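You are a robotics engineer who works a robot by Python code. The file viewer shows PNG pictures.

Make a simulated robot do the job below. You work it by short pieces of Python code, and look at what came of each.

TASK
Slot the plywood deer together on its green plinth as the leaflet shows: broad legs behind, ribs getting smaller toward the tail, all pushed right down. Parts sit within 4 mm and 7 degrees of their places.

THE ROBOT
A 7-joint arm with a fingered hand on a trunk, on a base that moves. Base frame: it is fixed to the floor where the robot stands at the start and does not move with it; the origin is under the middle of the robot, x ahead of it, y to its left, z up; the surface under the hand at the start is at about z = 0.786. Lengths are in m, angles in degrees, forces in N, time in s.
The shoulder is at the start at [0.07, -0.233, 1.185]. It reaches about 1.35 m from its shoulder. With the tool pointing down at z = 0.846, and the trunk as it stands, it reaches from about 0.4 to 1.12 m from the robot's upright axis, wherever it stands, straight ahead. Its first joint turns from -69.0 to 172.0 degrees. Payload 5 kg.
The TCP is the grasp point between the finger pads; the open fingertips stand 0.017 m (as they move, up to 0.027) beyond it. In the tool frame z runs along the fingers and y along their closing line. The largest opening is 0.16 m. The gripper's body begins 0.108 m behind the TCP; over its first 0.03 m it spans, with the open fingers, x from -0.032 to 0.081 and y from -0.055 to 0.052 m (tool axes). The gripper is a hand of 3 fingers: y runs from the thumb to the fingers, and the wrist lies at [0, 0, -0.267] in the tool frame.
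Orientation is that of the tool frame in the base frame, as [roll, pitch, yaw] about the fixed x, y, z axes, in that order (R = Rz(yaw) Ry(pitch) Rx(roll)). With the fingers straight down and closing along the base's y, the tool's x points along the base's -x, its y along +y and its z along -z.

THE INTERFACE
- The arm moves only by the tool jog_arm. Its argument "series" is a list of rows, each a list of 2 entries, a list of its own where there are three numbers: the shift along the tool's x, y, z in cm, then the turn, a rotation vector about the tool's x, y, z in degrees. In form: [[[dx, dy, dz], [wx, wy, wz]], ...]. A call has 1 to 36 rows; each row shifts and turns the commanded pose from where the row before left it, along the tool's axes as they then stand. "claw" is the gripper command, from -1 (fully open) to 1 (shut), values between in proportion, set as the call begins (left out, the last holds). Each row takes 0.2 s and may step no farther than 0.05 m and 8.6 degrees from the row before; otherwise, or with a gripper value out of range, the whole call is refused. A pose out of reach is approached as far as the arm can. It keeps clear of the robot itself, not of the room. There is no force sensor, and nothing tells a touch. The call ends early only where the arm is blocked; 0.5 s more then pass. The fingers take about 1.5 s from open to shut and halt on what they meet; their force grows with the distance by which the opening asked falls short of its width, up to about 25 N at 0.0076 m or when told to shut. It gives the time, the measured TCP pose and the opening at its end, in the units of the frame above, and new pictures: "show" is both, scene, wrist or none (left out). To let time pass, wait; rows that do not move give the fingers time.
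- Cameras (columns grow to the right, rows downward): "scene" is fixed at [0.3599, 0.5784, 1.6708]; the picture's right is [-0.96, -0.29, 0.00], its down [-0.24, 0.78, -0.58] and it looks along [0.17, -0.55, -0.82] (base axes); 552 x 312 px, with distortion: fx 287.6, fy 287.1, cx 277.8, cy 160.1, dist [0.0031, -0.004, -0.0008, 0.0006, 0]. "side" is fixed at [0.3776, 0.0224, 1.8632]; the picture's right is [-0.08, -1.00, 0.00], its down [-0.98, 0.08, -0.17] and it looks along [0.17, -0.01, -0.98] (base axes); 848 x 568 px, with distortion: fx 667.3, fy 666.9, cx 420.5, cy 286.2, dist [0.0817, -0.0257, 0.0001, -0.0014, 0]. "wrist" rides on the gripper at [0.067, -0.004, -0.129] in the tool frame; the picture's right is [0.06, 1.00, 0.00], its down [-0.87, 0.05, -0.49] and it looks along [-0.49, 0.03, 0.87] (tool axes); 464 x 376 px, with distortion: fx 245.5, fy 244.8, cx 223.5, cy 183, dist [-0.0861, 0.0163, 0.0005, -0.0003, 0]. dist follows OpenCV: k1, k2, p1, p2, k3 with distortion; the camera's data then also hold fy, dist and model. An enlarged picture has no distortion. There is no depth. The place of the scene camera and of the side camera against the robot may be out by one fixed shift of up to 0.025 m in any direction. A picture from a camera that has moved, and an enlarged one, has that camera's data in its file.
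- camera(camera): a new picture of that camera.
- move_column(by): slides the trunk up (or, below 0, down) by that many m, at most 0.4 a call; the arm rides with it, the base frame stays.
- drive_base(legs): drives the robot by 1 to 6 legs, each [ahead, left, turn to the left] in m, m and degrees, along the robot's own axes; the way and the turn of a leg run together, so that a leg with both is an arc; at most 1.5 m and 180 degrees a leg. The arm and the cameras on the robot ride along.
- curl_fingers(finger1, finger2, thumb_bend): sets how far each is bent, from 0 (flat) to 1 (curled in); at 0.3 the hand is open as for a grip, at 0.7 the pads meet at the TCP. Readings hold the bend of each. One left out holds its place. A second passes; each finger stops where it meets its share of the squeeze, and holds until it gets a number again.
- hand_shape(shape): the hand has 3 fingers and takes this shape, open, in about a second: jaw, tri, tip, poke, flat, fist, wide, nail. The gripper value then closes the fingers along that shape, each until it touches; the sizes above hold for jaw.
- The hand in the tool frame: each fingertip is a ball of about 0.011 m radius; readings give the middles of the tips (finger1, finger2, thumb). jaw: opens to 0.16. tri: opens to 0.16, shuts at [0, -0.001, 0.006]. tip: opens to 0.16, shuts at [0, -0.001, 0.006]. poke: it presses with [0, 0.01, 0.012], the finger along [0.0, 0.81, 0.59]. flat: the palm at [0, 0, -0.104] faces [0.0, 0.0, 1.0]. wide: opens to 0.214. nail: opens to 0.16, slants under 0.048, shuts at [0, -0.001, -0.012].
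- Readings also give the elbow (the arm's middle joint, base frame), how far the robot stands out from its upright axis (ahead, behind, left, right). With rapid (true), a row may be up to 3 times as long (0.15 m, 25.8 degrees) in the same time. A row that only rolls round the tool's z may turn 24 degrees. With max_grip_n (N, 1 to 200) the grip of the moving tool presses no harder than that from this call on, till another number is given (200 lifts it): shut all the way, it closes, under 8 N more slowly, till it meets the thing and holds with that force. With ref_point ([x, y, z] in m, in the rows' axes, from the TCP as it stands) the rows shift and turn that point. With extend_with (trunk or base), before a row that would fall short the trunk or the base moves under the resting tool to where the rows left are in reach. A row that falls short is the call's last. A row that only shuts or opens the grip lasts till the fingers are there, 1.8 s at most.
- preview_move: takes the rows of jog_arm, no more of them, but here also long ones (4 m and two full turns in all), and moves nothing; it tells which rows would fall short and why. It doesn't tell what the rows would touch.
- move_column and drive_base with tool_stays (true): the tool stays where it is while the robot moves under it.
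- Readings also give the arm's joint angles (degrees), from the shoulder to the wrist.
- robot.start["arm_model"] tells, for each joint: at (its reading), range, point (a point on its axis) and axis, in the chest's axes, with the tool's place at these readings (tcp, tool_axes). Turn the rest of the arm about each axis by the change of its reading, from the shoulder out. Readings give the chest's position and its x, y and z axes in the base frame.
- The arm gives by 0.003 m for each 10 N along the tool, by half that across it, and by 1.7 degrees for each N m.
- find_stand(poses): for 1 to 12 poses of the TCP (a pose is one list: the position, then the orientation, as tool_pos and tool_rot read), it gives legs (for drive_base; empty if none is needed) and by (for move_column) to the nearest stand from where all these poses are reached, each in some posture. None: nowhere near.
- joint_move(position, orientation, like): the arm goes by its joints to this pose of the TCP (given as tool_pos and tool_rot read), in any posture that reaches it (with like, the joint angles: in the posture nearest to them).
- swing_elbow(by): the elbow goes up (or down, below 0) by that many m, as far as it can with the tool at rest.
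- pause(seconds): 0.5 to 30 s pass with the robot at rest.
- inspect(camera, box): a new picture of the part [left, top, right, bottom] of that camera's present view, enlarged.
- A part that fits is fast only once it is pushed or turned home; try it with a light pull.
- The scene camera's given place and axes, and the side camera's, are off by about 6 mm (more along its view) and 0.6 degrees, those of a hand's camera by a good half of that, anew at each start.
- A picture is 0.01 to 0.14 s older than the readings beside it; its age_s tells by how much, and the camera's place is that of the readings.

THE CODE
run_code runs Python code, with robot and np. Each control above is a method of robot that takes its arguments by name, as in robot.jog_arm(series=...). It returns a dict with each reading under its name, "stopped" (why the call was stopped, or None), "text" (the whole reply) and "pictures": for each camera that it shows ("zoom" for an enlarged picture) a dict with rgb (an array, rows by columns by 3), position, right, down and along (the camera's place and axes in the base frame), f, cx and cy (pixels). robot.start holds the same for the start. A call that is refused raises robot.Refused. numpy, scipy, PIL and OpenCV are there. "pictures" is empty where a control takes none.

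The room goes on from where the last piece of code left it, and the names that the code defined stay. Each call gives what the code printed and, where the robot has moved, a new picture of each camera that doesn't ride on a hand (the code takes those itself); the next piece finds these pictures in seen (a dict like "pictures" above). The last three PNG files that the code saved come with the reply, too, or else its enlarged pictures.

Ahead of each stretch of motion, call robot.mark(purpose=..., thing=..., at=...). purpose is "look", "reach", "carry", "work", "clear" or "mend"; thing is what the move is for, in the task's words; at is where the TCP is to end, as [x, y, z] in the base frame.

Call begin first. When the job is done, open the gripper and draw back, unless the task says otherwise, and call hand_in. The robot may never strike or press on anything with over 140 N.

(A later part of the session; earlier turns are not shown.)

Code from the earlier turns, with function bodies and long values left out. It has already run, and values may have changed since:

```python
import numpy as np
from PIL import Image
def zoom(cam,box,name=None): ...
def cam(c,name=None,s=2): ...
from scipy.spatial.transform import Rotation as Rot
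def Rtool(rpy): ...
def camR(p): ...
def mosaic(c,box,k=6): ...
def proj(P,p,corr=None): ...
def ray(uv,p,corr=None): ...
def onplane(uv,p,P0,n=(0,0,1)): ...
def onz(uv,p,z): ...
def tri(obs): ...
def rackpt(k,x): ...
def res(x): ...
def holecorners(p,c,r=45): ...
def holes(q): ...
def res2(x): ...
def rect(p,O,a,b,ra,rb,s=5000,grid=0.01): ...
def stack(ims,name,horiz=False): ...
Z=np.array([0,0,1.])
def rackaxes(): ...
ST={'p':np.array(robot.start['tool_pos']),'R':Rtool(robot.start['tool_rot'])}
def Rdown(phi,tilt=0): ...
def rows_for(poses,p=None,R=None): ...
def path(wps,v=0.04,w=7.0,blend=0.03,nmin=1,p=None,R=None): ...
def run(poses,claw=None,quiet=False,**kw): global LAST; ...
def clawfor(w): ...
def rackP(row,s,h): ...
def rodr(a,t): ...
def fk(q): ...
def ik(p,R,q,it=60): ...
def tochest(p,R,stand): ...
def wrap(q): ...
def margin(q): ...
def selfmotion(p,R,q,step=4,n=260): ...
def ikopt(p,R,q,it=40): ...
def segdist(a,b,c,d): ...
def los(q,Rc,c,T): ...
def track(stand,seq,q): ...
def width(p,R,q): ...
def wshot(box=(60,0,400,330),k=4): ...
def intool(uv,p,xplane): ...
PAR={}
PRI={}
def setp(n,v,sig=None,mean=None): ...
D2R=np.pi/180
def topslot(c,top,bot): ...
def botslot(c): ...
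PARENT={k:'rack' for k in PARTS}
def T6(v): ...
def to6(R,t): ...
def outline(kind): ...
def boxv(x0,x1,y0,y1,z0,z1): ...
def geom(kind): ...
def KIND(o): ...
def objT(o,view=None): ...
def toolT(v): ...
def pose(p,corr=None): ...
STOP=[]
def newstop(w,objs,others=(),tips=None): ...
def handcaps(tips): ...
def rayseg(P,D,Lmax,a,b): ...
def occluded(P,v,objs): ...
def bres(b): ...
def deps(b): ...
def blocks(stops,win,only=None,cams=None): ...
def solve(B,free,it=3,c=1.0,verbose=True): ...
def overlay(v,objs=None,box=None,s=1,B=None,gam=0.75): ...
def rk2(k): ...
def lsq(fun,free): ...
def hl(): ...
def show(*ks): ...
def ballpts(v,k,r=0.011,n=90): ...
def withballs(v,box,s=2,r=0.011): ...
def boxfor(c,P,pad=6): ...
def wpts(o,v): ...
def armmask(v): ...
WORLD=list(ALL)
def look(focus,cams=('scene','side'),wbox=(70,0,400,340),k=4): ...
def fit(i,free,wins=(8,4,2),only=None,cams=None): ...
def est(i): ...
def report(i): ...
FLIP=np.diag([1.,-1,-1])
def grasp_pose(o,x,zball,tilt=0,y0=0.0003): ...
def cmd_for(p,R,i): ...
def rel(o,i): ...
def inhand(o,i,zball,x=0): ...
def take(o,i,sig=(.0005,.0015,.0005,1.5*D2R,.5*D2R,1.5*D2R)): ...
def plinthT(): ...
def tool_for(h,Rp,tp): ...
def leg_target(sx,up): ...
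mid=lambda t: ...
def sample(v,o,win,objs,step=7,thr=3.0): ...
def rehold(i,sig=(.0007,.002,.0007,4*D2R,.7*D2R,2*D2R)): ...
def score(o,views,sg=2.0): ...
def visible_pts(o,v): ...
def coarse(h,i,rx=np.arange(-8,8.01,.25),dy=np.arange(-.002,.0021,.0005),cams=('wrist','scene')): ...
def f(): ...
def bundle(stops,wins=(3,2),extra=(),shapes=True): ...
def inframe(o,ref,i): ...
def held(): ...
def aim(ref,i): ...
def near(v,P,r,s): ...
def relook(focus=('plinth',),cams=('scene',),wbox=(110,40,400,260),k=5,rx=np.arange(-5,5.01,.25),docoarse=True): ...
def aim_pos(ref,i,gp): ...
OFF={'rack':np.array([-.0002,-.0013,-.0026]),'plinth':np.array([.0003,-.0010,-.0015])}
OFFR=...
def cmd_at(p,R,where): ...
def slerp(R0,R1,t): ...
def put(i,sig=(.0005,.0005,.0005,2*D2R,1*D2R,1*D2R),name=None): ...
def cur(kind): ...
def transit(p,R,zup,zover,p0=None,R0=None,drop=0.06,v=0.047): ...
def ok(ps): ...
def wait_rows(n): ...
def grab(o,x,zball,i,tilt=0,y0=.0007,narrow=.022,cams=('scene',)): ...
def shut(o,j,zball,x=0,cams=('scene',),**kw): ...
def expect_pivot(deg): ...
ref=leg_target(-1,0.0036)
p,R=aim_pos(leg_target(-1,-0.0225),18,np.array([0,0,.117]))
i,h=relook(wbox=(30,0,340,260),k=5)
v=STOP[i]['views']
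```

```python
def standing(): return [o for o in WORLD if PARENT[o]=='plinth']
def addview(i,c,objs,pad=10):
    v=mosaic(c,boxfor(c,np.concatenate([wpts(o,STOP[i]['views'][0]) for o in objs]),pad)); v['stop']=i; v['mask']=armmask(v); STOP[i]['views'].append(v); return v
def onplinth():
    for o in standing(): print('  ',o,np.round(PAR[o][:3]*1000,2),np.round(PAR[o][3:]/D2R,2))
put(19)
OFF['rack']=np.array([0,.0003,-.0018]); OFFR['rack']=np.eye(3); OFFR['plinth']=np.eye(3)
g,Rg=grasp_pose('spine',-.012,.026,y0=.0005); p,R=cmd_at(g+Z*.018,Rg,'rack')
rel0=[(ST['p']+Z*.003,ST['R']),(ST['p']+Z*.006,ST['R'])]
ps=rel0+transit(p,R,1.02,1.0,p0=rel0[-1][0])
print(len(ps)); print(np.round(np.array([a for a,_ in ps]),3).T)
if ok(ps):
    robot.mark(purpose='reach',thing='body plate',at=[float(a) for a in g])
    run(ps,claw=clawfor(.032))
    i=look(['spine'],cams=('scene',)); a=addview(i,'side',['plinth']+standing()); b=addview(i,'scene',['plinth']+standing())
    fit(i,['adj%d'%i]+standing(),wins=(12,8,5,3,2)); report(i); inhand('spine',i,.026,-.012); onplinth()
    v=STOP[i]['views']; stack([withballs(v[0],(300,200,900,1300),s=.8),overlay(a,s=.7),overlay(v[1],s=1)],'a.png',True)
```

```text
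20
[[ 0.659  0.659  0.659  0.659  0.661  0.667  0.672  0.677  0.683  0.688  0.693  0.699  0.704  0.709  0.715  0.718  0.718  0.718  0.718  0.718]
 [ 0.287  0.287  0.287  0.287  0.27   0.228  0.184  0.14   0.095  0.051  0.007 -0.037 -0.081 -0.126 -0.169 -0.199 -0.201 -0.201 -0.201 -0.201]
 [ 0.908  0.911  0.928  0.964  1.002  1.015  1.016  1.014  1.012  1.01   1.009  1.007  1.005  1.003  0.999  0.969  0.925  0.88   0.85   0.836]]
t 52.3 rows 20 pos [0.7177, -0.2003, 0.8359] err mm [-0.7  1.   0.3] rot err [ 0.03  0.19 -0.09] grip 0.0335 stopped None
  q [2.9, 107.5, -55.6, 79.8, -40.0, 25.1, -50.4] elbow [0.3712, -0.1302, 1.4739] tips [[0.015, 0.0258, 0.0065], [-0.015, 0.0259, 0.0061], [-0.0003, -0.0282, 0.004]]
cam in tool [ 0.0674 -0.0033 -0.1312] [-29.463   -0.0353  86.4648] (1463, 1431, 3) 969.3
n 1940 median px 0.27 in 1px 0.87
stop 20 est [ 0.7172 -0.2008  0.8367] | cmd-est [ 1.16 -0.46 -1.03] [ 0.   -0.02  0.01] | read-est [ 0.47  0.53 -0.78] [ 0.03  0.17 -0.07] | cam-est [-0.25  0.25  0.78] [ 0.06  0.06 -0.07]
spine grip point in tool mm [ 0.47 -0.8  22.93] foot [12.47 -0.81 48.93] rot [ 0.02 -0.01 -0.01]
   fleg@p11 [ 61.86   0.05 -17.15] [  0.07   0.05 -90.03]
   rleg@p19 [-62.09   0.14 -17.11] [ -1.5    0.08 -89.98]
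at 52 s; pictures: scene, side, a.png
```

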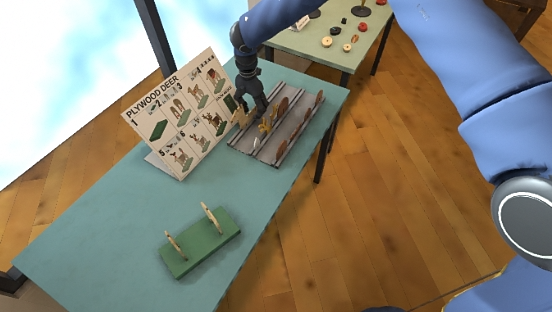

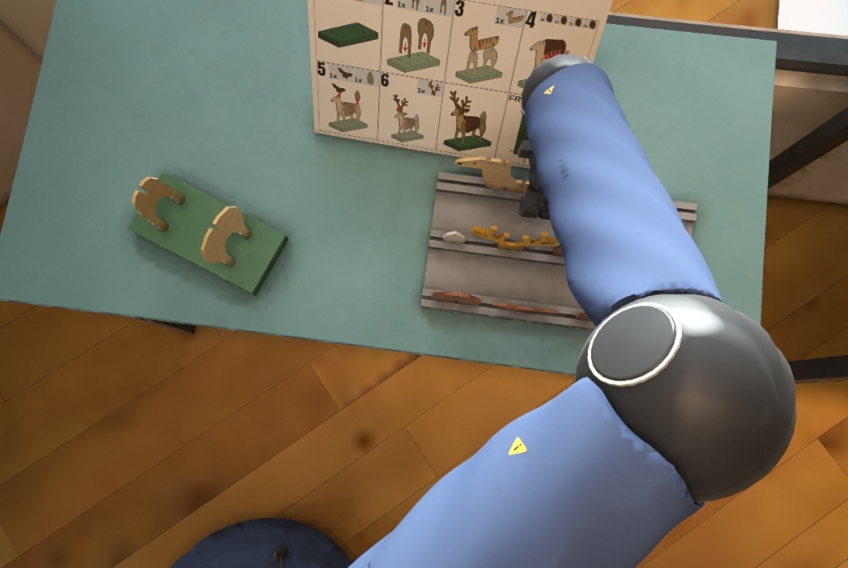

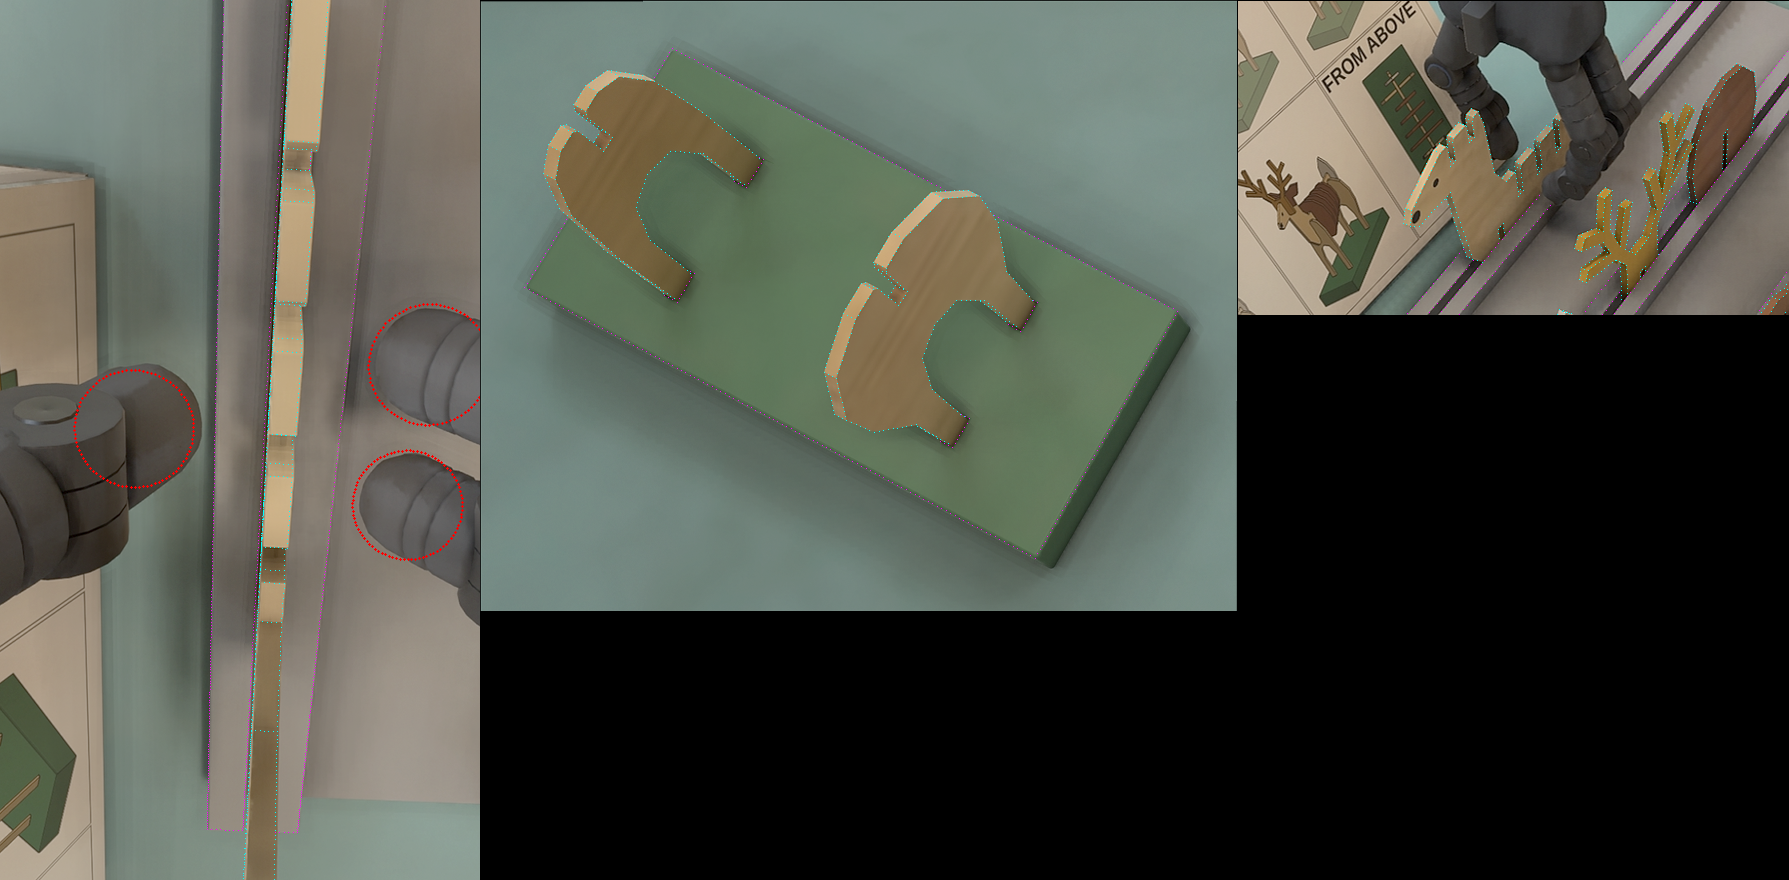

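```python
j=grab('spine',-.012,.026,20,y0=.0005)
t,M=rel('spine',j); gp=t+M@FLIP@np.array([-.012,0,.026])
if abs(gp[1]-.0005)<.0012:
    k,h=shut('spine',j,.026,-.012)
    v=STOP[k]['views']; stack([withballs(v[0],(330,0,800,1400),s=.8),overlay(v[1],s=2)],'a.png',True)
```

```text
t 53.1 rows 2 pos [0.7174, -0.2016, 0.8189] err mm [-2.1  0.5  0.5] rot err [ 0.03  0.22 -0.1 ] grip 0.0228 stopped None
cam in tool [ 0.0654 -0.0039 -0.1308] [-29.4746  -0.0458  86.35  ] (1408, 1255, 3) 970.1
n 869 median px 0.24 in 1px 0.89
stop 21 est [ 0.7175 -0.2009  0.8191] | cmd-est [ 2.04 -1.16 -0.67] [0.11 0.1  0.02] | read-est [-0.1  -0.7  -0.18] [ 0.13  0.32 -0.08] | cam-est [0.08 0.87 0.99] [0.18 0.19 0.04]
spine grip point in tool mm [ 0.48 -0.5   5.34] foot [12.45 -0.43 31.36] rot [-0.14 -0.08 -0.01]
t 55.1 rows 1 pos [0.7173, -0.2019, 0.8194] err mm [-2.2  0.2  1. ] rot err [ 0.03  0.22 -0.1 ] grip 0.0024 stopped None
  q [2.2, 106.1, -55.2, 78.8, -39.8, 24.5, -50.7] elbow [0.3755, -0.1328, 1.4624] tips [[0.0152, 0.0094, 0.0066], [-0.0145, 0.0096, 0.006], [-0.0004, -0.0116, 0.0038]]
cam in tool [ 0.0655 -0.004  -0.1308] [-29.4732   0.0239  86.371 ] (1408, 1255, 3) 970.1
coarse turn 0.75 shift 0.5
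n 914 median px 0.26 in 1px 0.89
stop 22 est [ 0.7178 -0.2015  0.8195] | cmd-est [ 1.76 -0.57 -1.07] [-0.   -0.15 -0.01] | read-est [-0.48 -0.41 -0.09] [ 0.02  0.07 -0.11] | cam-est [-0.34  1.07  1.08] [ 0.08  0.01 -0.01]
spine@22 grip point in tool mm [ 0.51 -0.2   4.72] foot [12.54 -0.64 30.7 ] rot [1.   0.06 0.02]
at 55 s; pictures: scene, side, a.png
```

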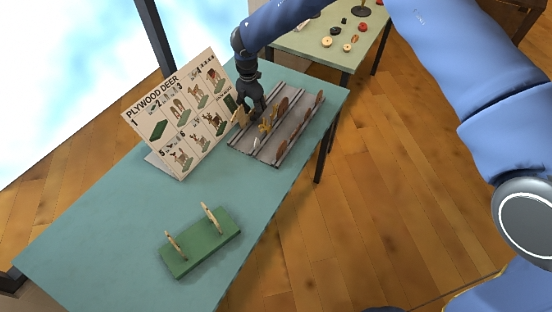

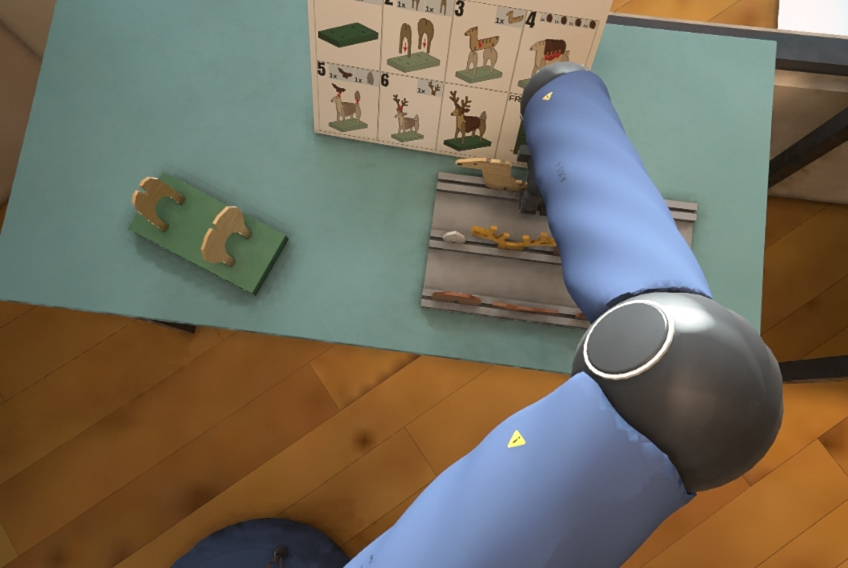

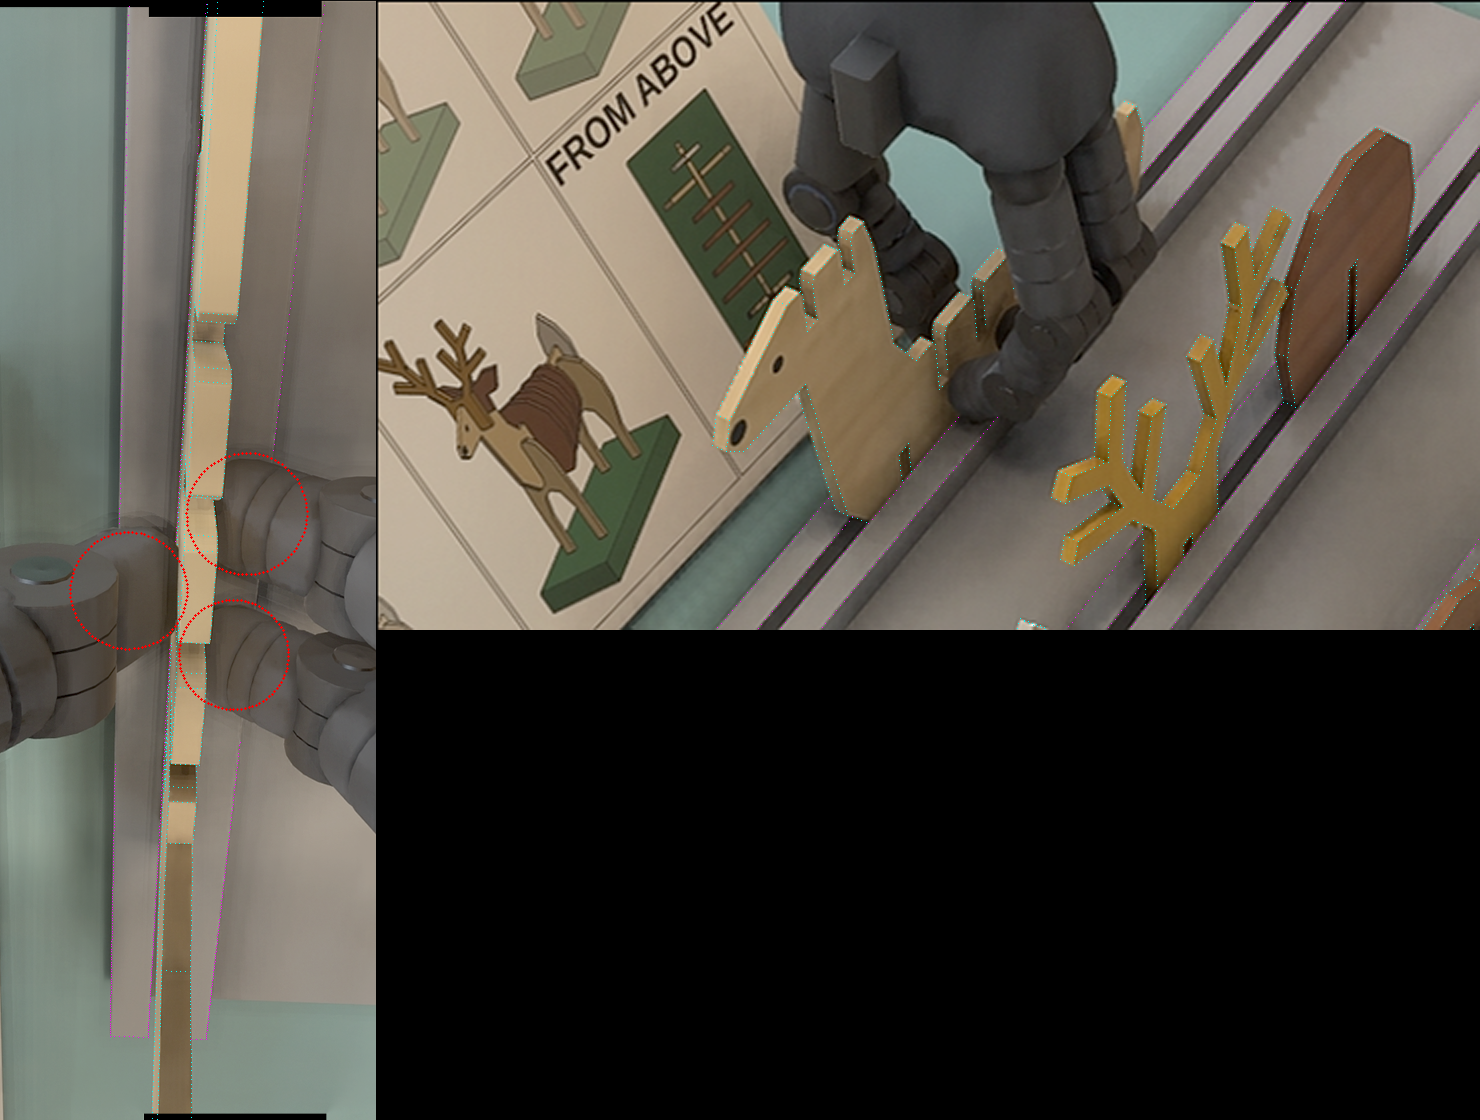

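```python
RZ180=Rot.from_euler('z',180,degrees=True).as_matrix()
def spine_target(z,e=0,pitch=0,n=0):
    """z: height of the body's origin above the plinth, taken at the rear slot; pitch>0 tail down"""
    R,t=plinthT(); Rs=R@RZ180@Rot.from_euler('y',pitch,degrees=True).as_matrix()
    return Rs,t+R@np.array([e-.062,n,z])-Rs@np.array([.062,0,0])
h=expect_pivot(1.5)
p,R=cmd_at(*tool_for(h,*spine_target(.146,.0032,2.0)),'plinth')
p0=ST['p']; R0=ST['R']; up=np.r_[p0[:2],1.02]; ov=np.r_[p[:2],1.03]
ps=path([(up,R0),(ov,R),(p,R)],v=0.045,blend=0.04)
print(np.round(np.array([a for a,_ in ps]),3).T)
if ok(ps):
    robot.mark(purpose='carry',thing='body plate onto the legs',at=[float(a) for a in p-Z*.058])
    run(ps)
    i,h=relook(wbox=(60,0,400,376),k=4); inhand(h,i,.026,-.012); inframe(h,spine_target(.146,.0032,2.0),i)
    v=STOP[i]['views']; stack([overlay(v[0],s=.7),overlay(v[1],s=1.3)],'a.png',True)
```

```text
[[ 0.72   0.72   0.72   0.72   0.719  0.718  0.716  0.714  0.713  0.711  0.71   0.708  0.706  0.705  0.703  0.702  0.7    0.7    0.7  ]
 [-0.202 -0.202 -0.202 -0.202 -0.192 -0.151 -0.107 -0.062 -0.018  0.027  0.072  0.116  0.161  0.206  0.25   0.295  0.339  0.352  0.352]
 [ 0.836  0.872  0.917  0.961  1.003  1.019  1.022  1.023  1.023  1.024  1.025  1.026  1.027  1.027  1.028  1.029  1.025  1.     0.985]]
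t 60.1 rows 19 pos [0.6988, 0.3523, 0.9876] err mm [-0.7  0.7  2.6] rot err [0.   0.12 0.15] grip 0.0017 stopped None
  q [-33.1, 122.0, 10.6, 111.5, -53.3, 16.8, 16.7] elbow [0.4791, 0.0321, 1.5685] tips [[0.0158, 0.0091, 0.006], [-0.0145, 0.0096, 0.006], [-0.0004, -0.0116, 0.0038]]
cam in tool [ 0.0655 -0.0049 -0.1283] [-29.395   -0.0446  86.4749] (1630, 1481, 3) 970.1
coarse turn 2.5 shift -0.5
n 1147 median px 0.31 in 1px 0.95
stop 23 est [0.7002 0.3522 0.9873] | cmd-est [-0.65 -0.52 -2.3 ] [-0.08 -0.06 -0.18] | read-est [-1.36  0.14  0.28] [-0.08  0.06 -0.03] | cam-est [ 0.11  0.77 -1.12] [-0.15 -0.03 -0.04]
spine@23 grip point in tool mm [ 0.46 -0.29  4.78] foot [13.   -2.42 30.43] rot [ 4.53  1.21 -0.39]
spine@23 off its target: mm [0.32 2.16 0.98] deg [ 1.94 -1.1   0.61]
at 60 s; pictures: scene, side
```

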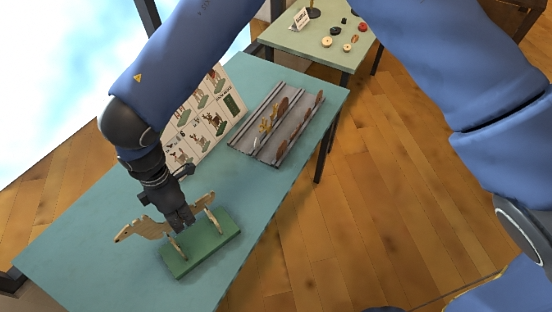

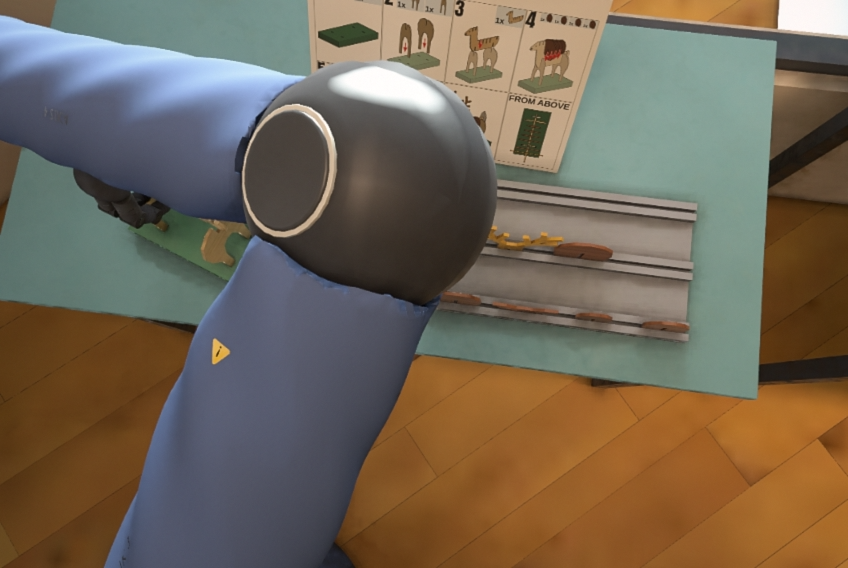

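```python
def save(ims,name='a.png',horiz=True):
    o=stack(ims,None,horiz); m=max(o.size)
    if m>1900: o=o.resize((int(o.width*1900/m),int(o.height*1900/m)),Image.LANCZOS)
    o.save(name)
i=23; h=held(); v=STOP[i]['views']
for w in(3,2):
    B=blocks([i],w); solve(B,['adj%d'%i,h]+standing(),c=.7,it=2)
inframe(h,spine_target(.146,.0032,2.0),i); onplinth()
save([overlay(v[0],box=(250,0,1100,1500),s=.8),overlay(v[1],s=1.6)])
R,t=objT(h,v[1]); rect(v[1],t-R[:,1]*.00243,R[:,0],R[:,2],(-.11,.105),(-.03,.06),s=8000).save('b.png')
```

```text
n 1159 median px 0.28 in 1px 0.92
n 1148 median px 0.28 in 1px 0.94
spine@23 off its target: mm [0.22 1.98 1.35] deg [ 1.98 -1.06  0.62]
   fleg@p11 [ 61.75  -0.08 -16.7 ] [  0.03  -0.04 -90.18]
   rleg@p19 [-62.18   0.2  -16.66] [ -1.58   0.03 -89.95]
at 60 s; pictures: a.png, b.png
```

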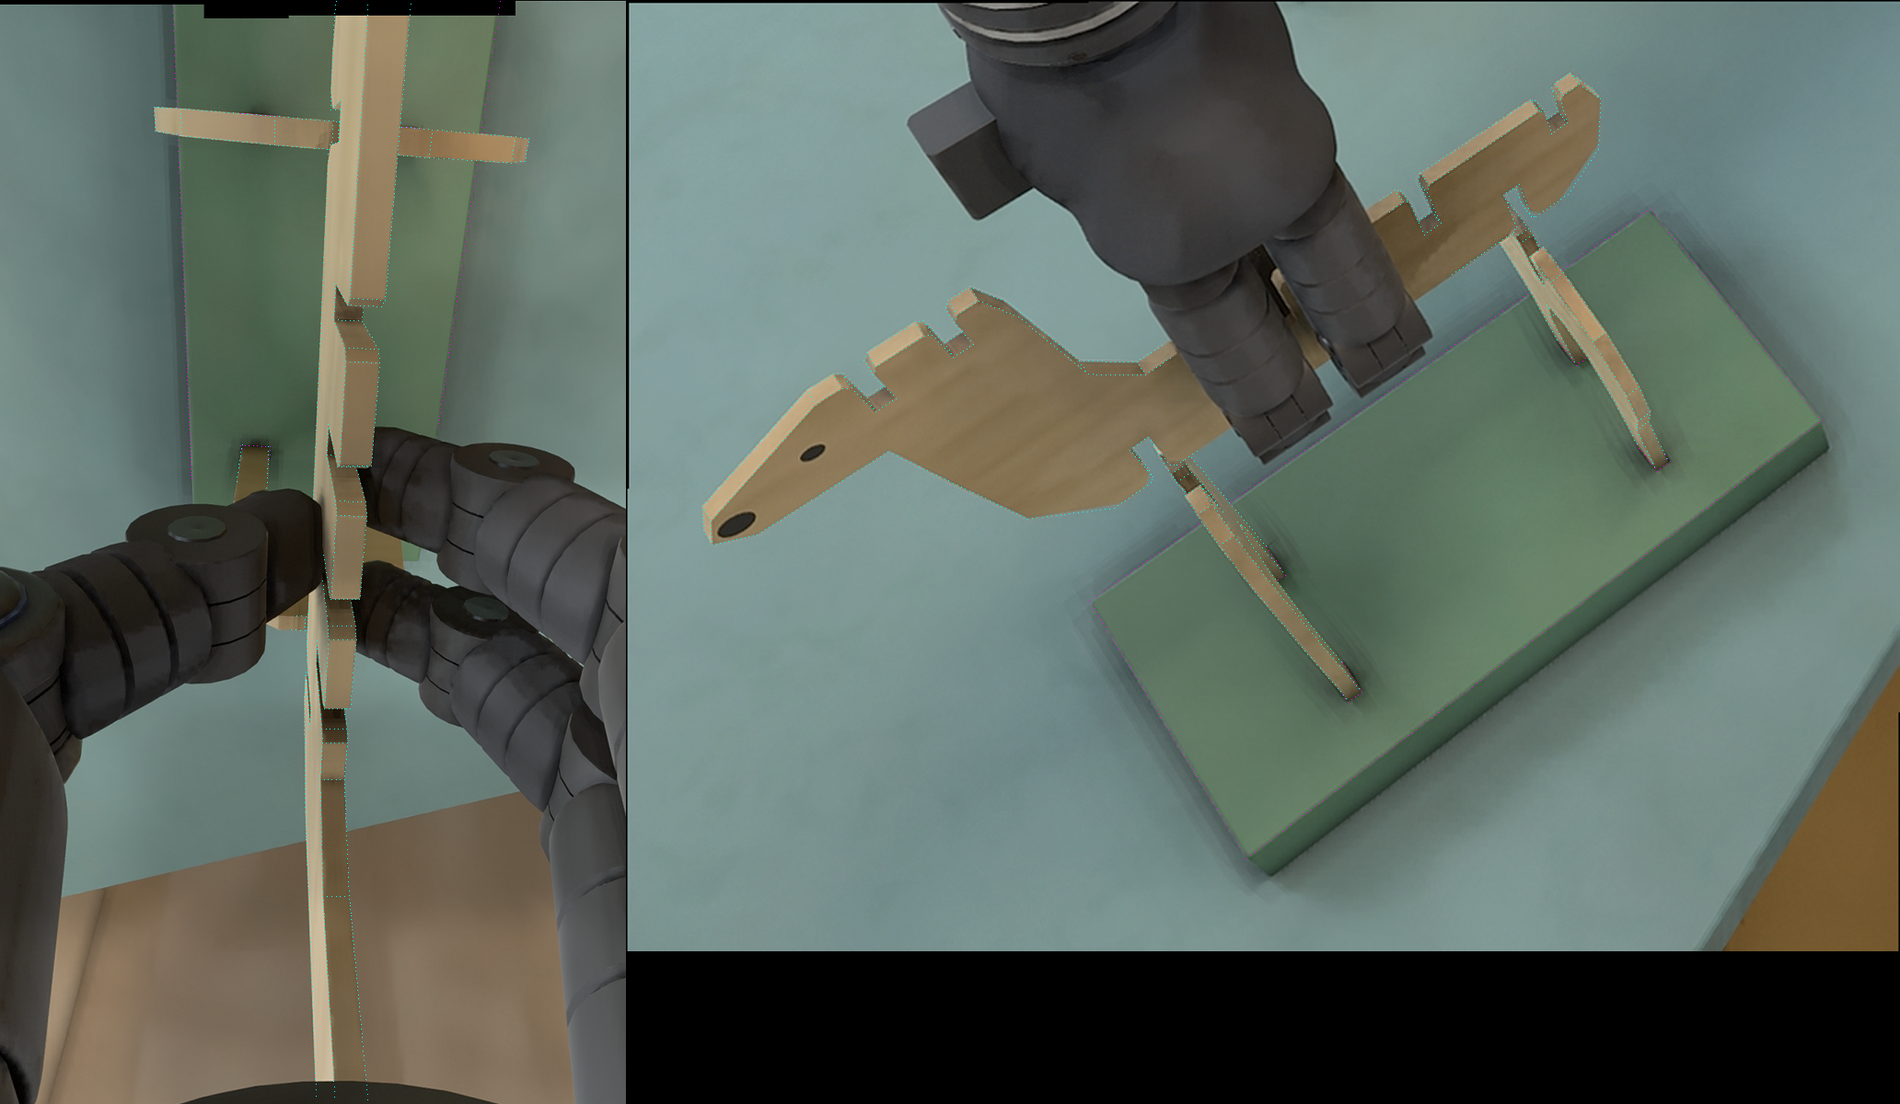

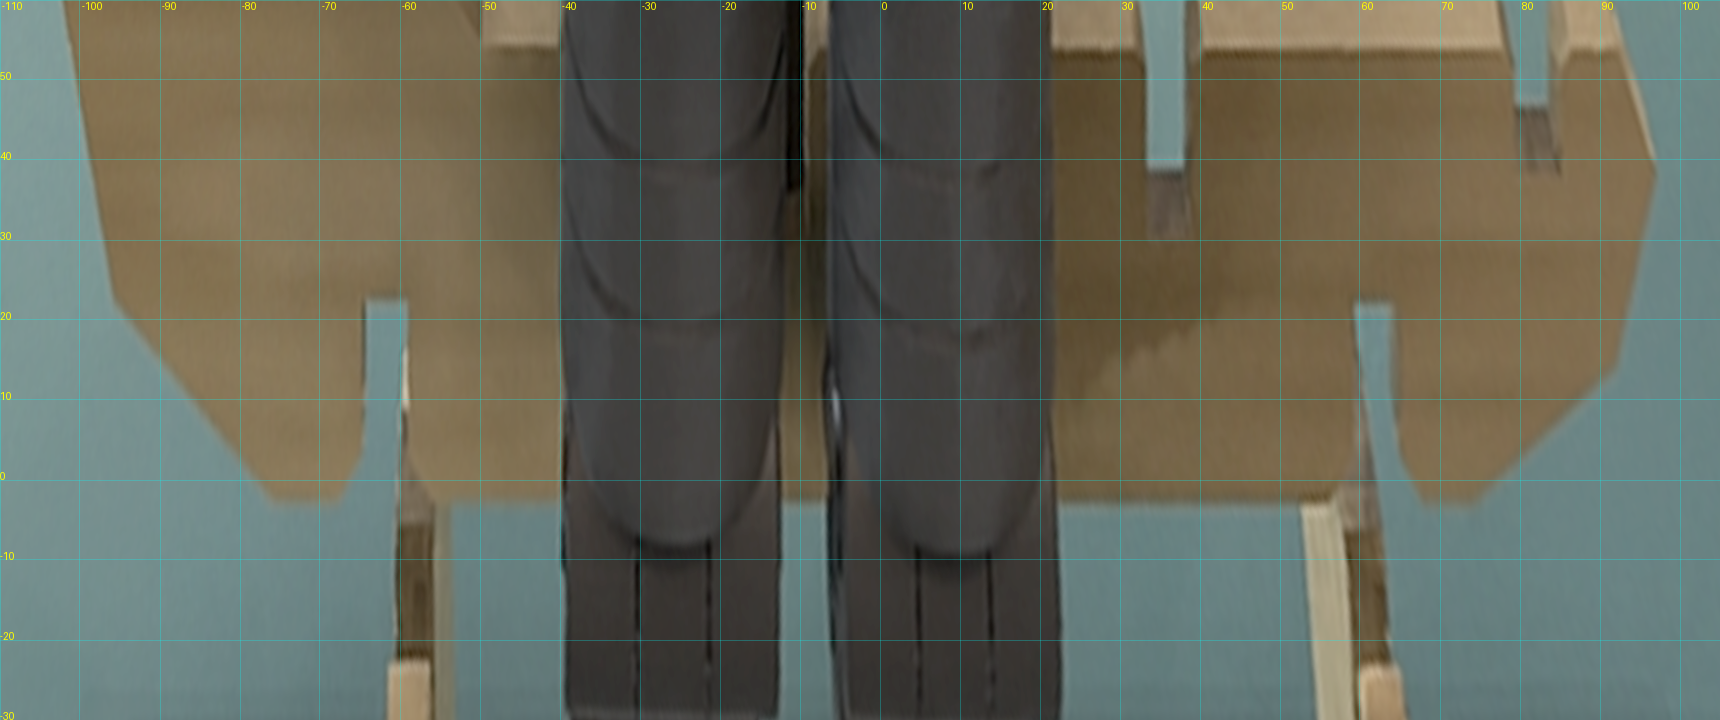

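```python
s_=PAR['sh_spine'].reshape(-1,2).copy()*1000
n=len(s_); print(np.round(s_[-20:],1).tolist())
def setv(old,new):
    k=np.argmin(np.linalg.norm(s_-old,axis=1)); s_[k]=new
for c in(62,-62):
    setv((c+4.2,-2.5),(c+6,-3)); setv((c-4.2,-2.5),(c-6,-3)); setv((c+2.75,-.5),(c+2.8,3.5)); setv((c-2.75,-.5),(c-2.8,3.5))
setv((78,-2.5),(75,-3)); setv((-78,-2.5),(-76,-3)); setv((91.8,11.4),(92,13.5))
setp('sh_spine',s_.ravel()/1000,.0005)
B=fit(23,['adj23',held()],wins=(3,2))
p,R=aim(spine_target(.1405,.0016,0.5),23)
run(path([(p,R)],v=0.005))
i,h=relook(wbox=(60,0,400,376),k=4); inhand(h,i,.026,-.012); inframe(h,spine_target(.1405,.0016,0.5),i)
def lateral(i):
    v=STOP[i]['views'][0]; R,t=objT(held(),v)
    for kind in('fleg','rleg'):
        Rl,tl=objT(cur(kind)); print(kind,'slot mouth in body frame',np.round(R.T@(tl+Rl@[0,0,.152]-t)*1000,2),'floor',np.round(R.T@(tl+Rl@[0,0,.127]-t)*1000,2))
lateral(i)
v=STOP[i]['views']; Rl,tl=objT(cur('rleg')); save([near(v[0],tl+Rl@[0,0,.152],(110,80),4),overlay(v[1],s=1.2)])
```

```text
[[92.0, 53.9], [97.0, 38.4], [91.7, 11.4], [78.0, -2.5], [66.2, -2.5], [64.8, -0.5], [64.8, 22.0], [59.2, 22.0], [59.2, -0.5], [57.8, -2.5], [-57.8, -2.5], [-59.2, -0.5], [-59.1, 22.4], [-65.0, 22.3], [-64.8, -0.5], [-66.2, -2.5], [-78.0, -2.5], [-96.0, 22.5], [-108.1, 96.8], [-141.7, 97.8]]
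n 1148 median px 0.26 in 1px 0.95
t 61.1 rows 2 pos [0.6973, 0.352, 0.9775] err mm [-1.   0.8  1. ] rot err [-0.02 -0.01 -0.12] grip 0.0017 stopped None
  q [-34.1, 121.4, 10.8, 110.6, -52.8, 18.4, 16.7] elbow [0.4811, 0.0327, 1.5593] tips [[0.0158, 0.0091, 0.006], [-0.0145, 0.0096, 0.006], [-0.0004, -0.0116, 0.0038]]
cam in tool [ 0.0658 -0.0039 -0.13  ] [-29.5344  -0.0059  86.4449] (1630, 1481, 3) 970.1
coarse turn 0.0 shift 0.0
n 1191 median px 0.27 in 1px 0.95
stop 24 est [0.6982 0.3516 0.9789] | cmd-est [ 0.03 -0.46 -2.41] [-0.12  0.06  0.03] | read-est [-0.93  0.35 -1.38] [-0.14  0.06 -0.09] | cam-est [-0.36  1.52 -0.9 ] [-0.07 -0.07 -0.08]
spine@24 grip point in tool mm [ 0.48 -0.31  4.71] foot [12.96 -2.44 30.4 ] rot [ 4.54  1.09 -0.38]
spine@24 off its target: mm [ 0.4  -0.38 -0.25] deg [ 0.02  0.18 -0.22]
fleg slot mouth in body frame [-60.42   0.12  -6.19] floor [-60.13   0.13 -31.19]
rleg slot mouth in body frame [59.25  0.5  -4.8 ] floor [ 60.23   0.48 -29.78]
at 61 s; pictures: scene, side, a.png
```

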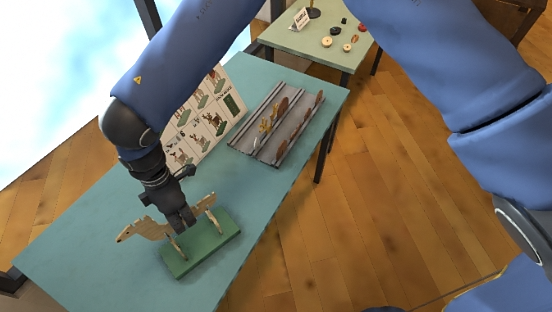

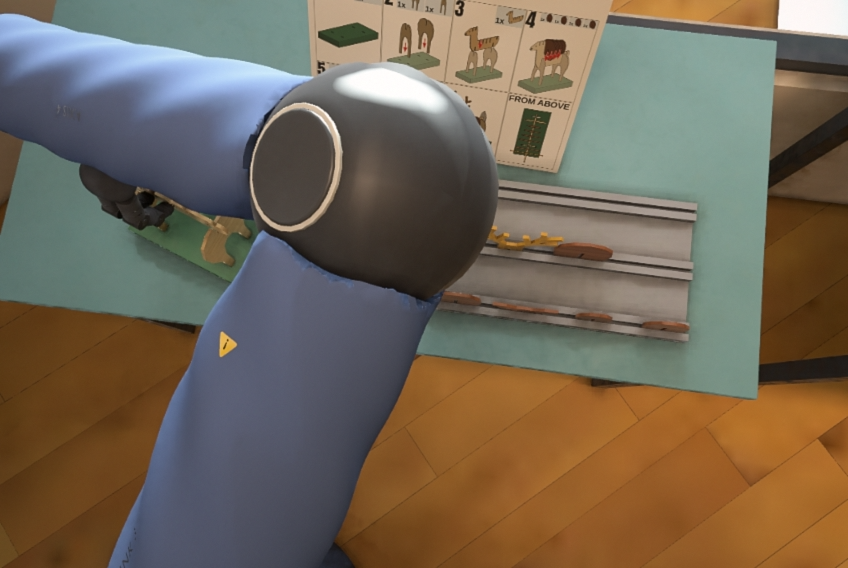

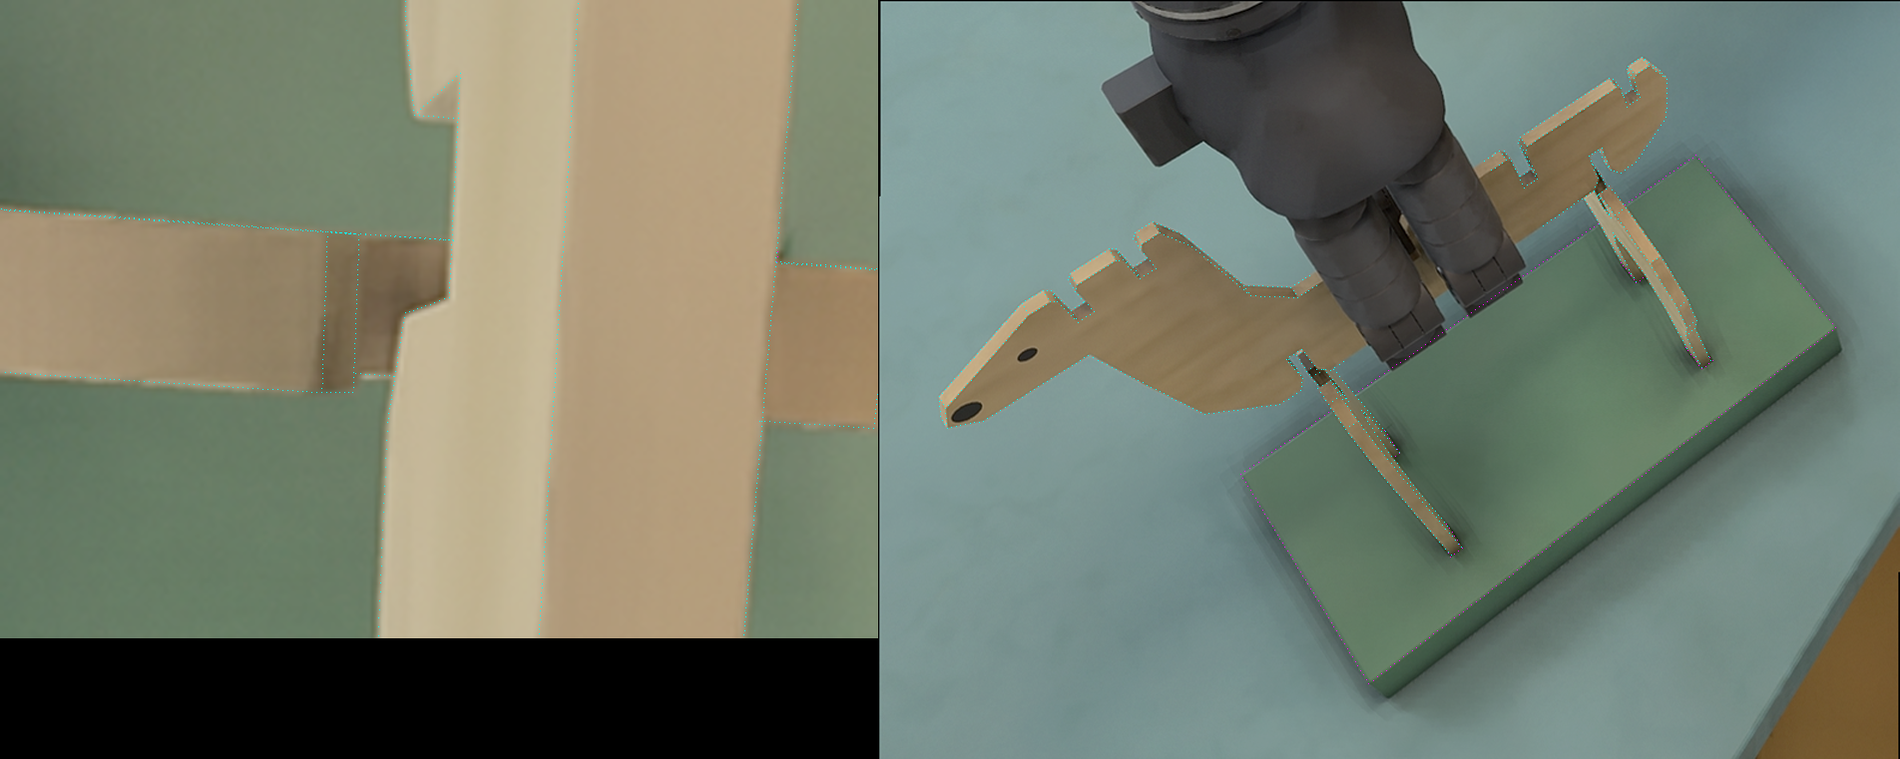

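```python
p,R=aim(spine_target(.116,.0016,0.0,n=0.0001),24)
run(path([(p,R)],v=0.007))
i,h=relook(wbox=(60,0,400,376),k=4); inhand(h,i,.026,-.012)
fit(i,['adj%d'%i,h]+standing(),wins=(6,3,2)); inframe(h,spine_target(.116,.0016,0.),i); lateral(i); onplinth()
v=STOP[i]['views']; Rl,tl=objT(cur('rleg')); save([near(v[0],tl+Rl@[0,0,.152],(110,80),4),overlay(v[1],s=1.2)])
```

```text
t 62.7 rows 6 pos [0.6999, 0.352, 0.9536] err mm [1.  0.3 2.1] rot err [ 0.04 -0.42 -0.15] grip 0.0017 stopped None
  q [-37.3, 121.8, 11.3, 109.9, -51.2, 17.1, 16.9] elbow [0.495, 0.0428, 1.5529] tips [[0.0158, 0.0091, 0.006], [-0.0145, 0.0096, 0.006], [-0.0004, -0.0116, 0.0038]]
cam in tool [ 0.0673 -0.0035 -0.1295] [-29.259    0.0107  86.505 ] (1630, 1481, 3) 970.1
coarse turn -0.25 shift 0.0
n 935 median px 0.38 in 1px 0.86
stop 25 est [0.6994 0.3522 0.9543] | cmd-est [-0.53 -0.48 -2.78] [-0.2   0.5   0.26] | read-est [ 0.48 -0.18 -0.73] [-0.15  0.08  0.11] | cam-est [-0.39 -0.58 -1.05] [-0.32  0.1   0.08]
spine@25 grip point in tool mm [ 0.62 -0.4   4.62] foot [13.07 -2.52 30.32] rot [ 4.61  1.02 -0.17]
n 1087 median px 0.32 in 1px 0.88
spine@25 off its target: mm [-0.25  0.45  0.33] deg [ 0.31  0.3  -0.48]
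fleg slot mouth in body frame [-59.6   -0.15  18.59] floor [-59.52  -0.48  -6.41]
rleg slot mouth in body frame [60.84  0.08 19.12] floor [61.58 -0.15 -5.87]
   fleg@p11 [ 61.65   0.46 -16.77] [  0.11   0.44 -90.2 ]
   rleg@p19 [-62.78   0.65 -16.83] [ -1.39   0.22 -89.86]
at 63 s; pictures: scene, side, a.png
```

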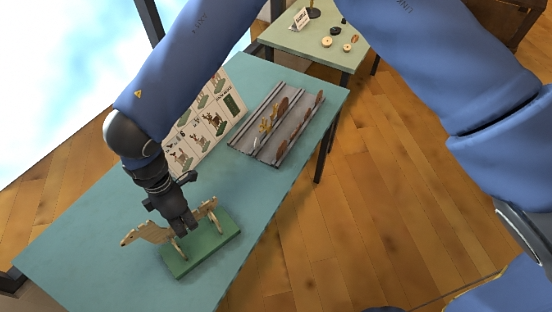

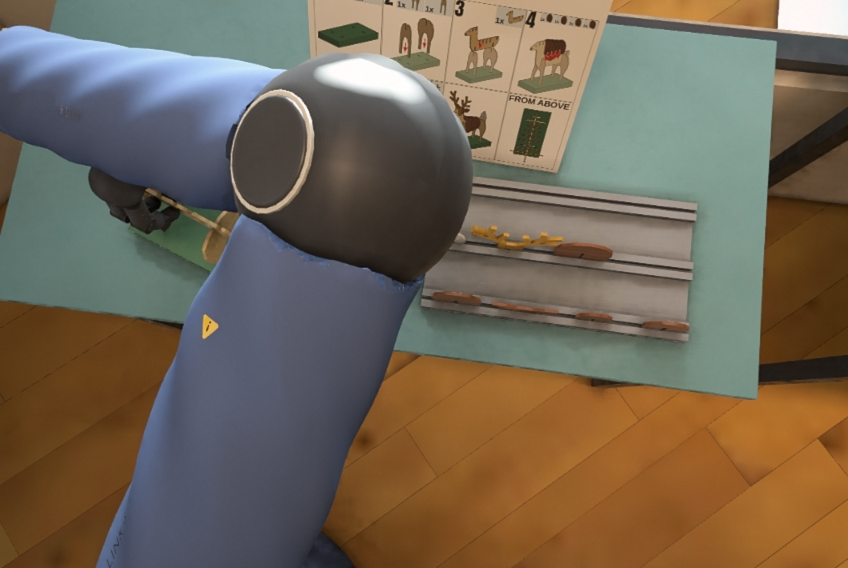

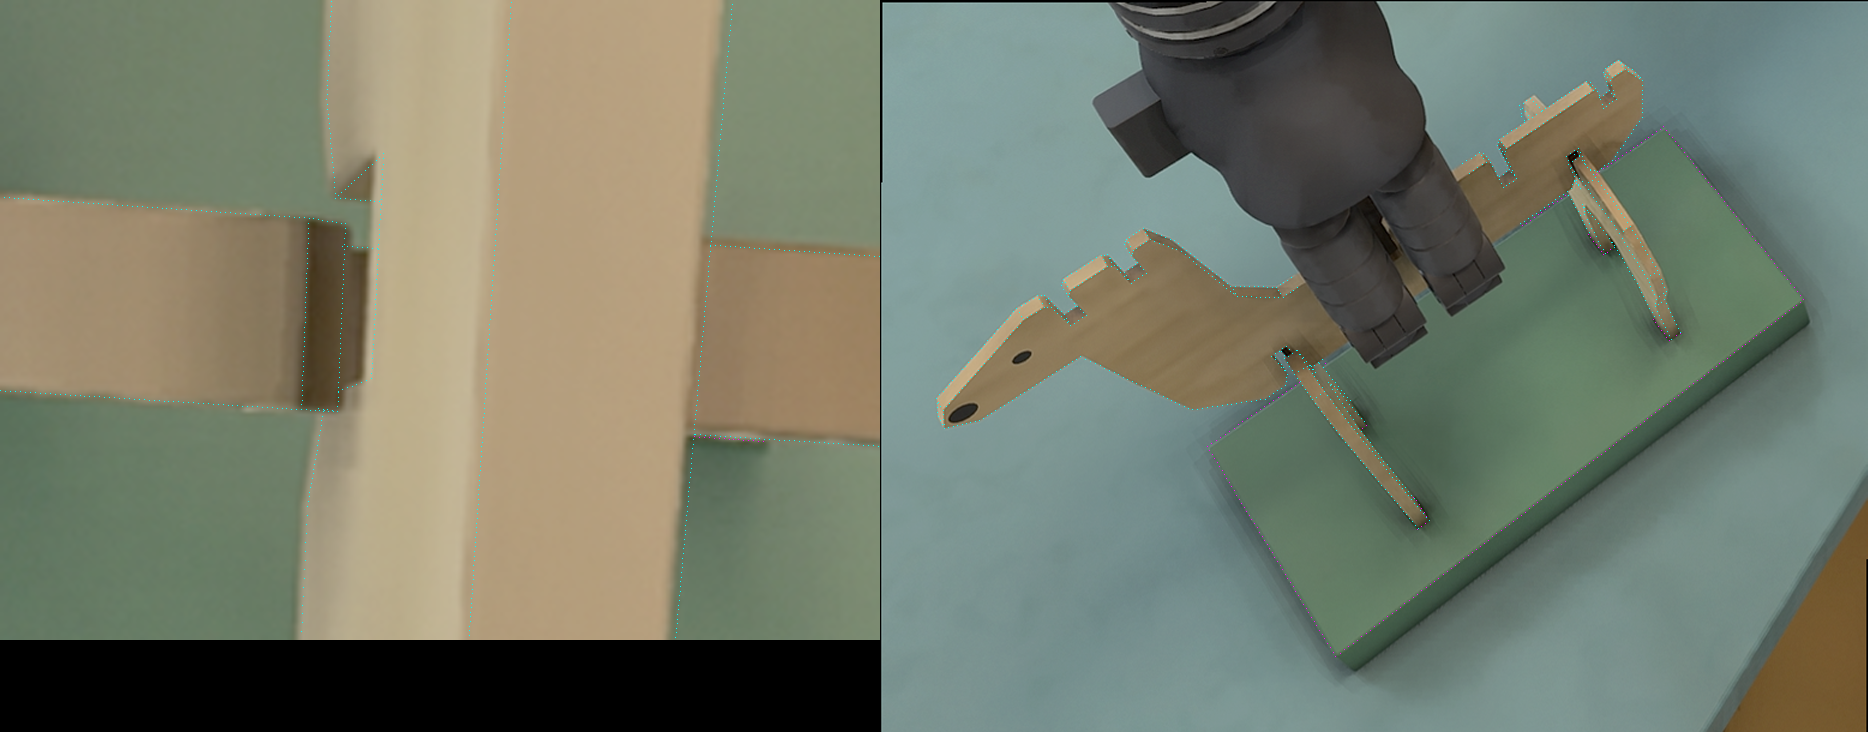

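```python
pa,Ra=aim(spine_target(.106,.0008,0.0,n=0.0),25); pb,Rb=aim(spine_target(.0835,.0003,0.0,n=0.0),25)
robot.mark(purpose='work',thing='press the body plate home',at=[float(a) for a in pb])
run(path([(pa,Ra),(pb,Rb)],v=0.007,blend=.003))
def freeplinth(s=.0004):
    PRI['plinth']=(PAR['plinth'].copy(),np.array([s,s,.00005,1e-4,1e-4,s/.1]))
    for o in standing(): PRI[o]=(PAR[o].copy(),np.array([.0004,.0004,.0004,1*D2R,.4*D2R,.6*D2R]))
i,h=relook(wbox=(60,0,400,376),k=4); freeplinth()
fit(i,['adj%d'%i,h,'plinth']+standing(),wins=(8,6,3,2)); report(i); inhand(h,i,.026,-.012); inframe(h,spine_target(.0878,0,0.),i); lateral(i); onplinth(); show('plinth')
v=STOP[i]['views']; save([overlay(v[0],box=(250,0,1100,1500),s=.7),overlay(v[1],s=1.5)])
```

```text
t 64.6 rows 7 pos [0.6981, 0.3527, 0.9238] err mm [0.3 2.  5.1] rot err [ 0.01 -0.29 -0.12] grip 0.0016 stopped None
  q [-41.0, 121.9, 11.8, 109.0, -49.1, 16.0, 16.3] elbow [0.5038, 0.052, 1.5402] tips [[0.0158, 0.0091, 0.006], [-0.015, 0.0095, 0.0061], [-0.0001, -0.0109, 0.0039]]
cam in tool [ 0.0692 -0.0039 -0.1308] [-29.4788   0.0009  86.5397] (1630, 1481, 3) 970.1
coarse turn 0.0 shift 0.0
n 959 median px 0.38 in 1px 0.86
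stop 26 est [0.6983 0.3511 0.9248] | cmd-est [-0.46 -0.36 -6.16] [0.02 0.39 0.36] | read-est [-0.17  1.6  -1.02] [0.03 0.1  0.23] | cam-est [-1.34 -0.35  0.15] [0.05 0.01 0.16]
n 1032 median px 0.28 in 1px 0.87
stop 26 est [0.6978 0.3514 0.9257] | cmd-est [ 0.02 -0.65 -7.  ] [-0.06  0.34  0.15] | read-est [ 0.31  1.32 -1.86] [-0.05  0.05  0.03] | cam-est [-0.86 -0.63 -0.69] [-0.03 -0.04 -0.05]
spine@26 grip point in tool mm [ 0.45 -0.39  4.22] foot [12.88 -2.5  29.93] rot [ 4.67  0.95 -0.04]
spine@26 off its target: mm [-0.51 -0.28  0.4 ] deg [ 0.09 -0.08  0.2 ]
fleg slot mouth in body frame [-61.76   0.25  47.19] floor [-61.72   0.18  22.19]
rleg slot mouth in body frame [59.97  0.23 47.02] floor [60.5   0.1  22.03]
   fleg@p11 [ 61.89   0.48 -16.69] [ -0.17   0.06 -89.87]
   rleg@p19 [-62.81   0.48 -16.65] [ -1.29   0.24 -88.91]
plinth [691.18 340.26 807.23] [-0.   -0.   57.45] +- [0.12 0.09 0.05] [0.01 0.01 0.07]
at 65 s; pictures: scene, side, a.png
```

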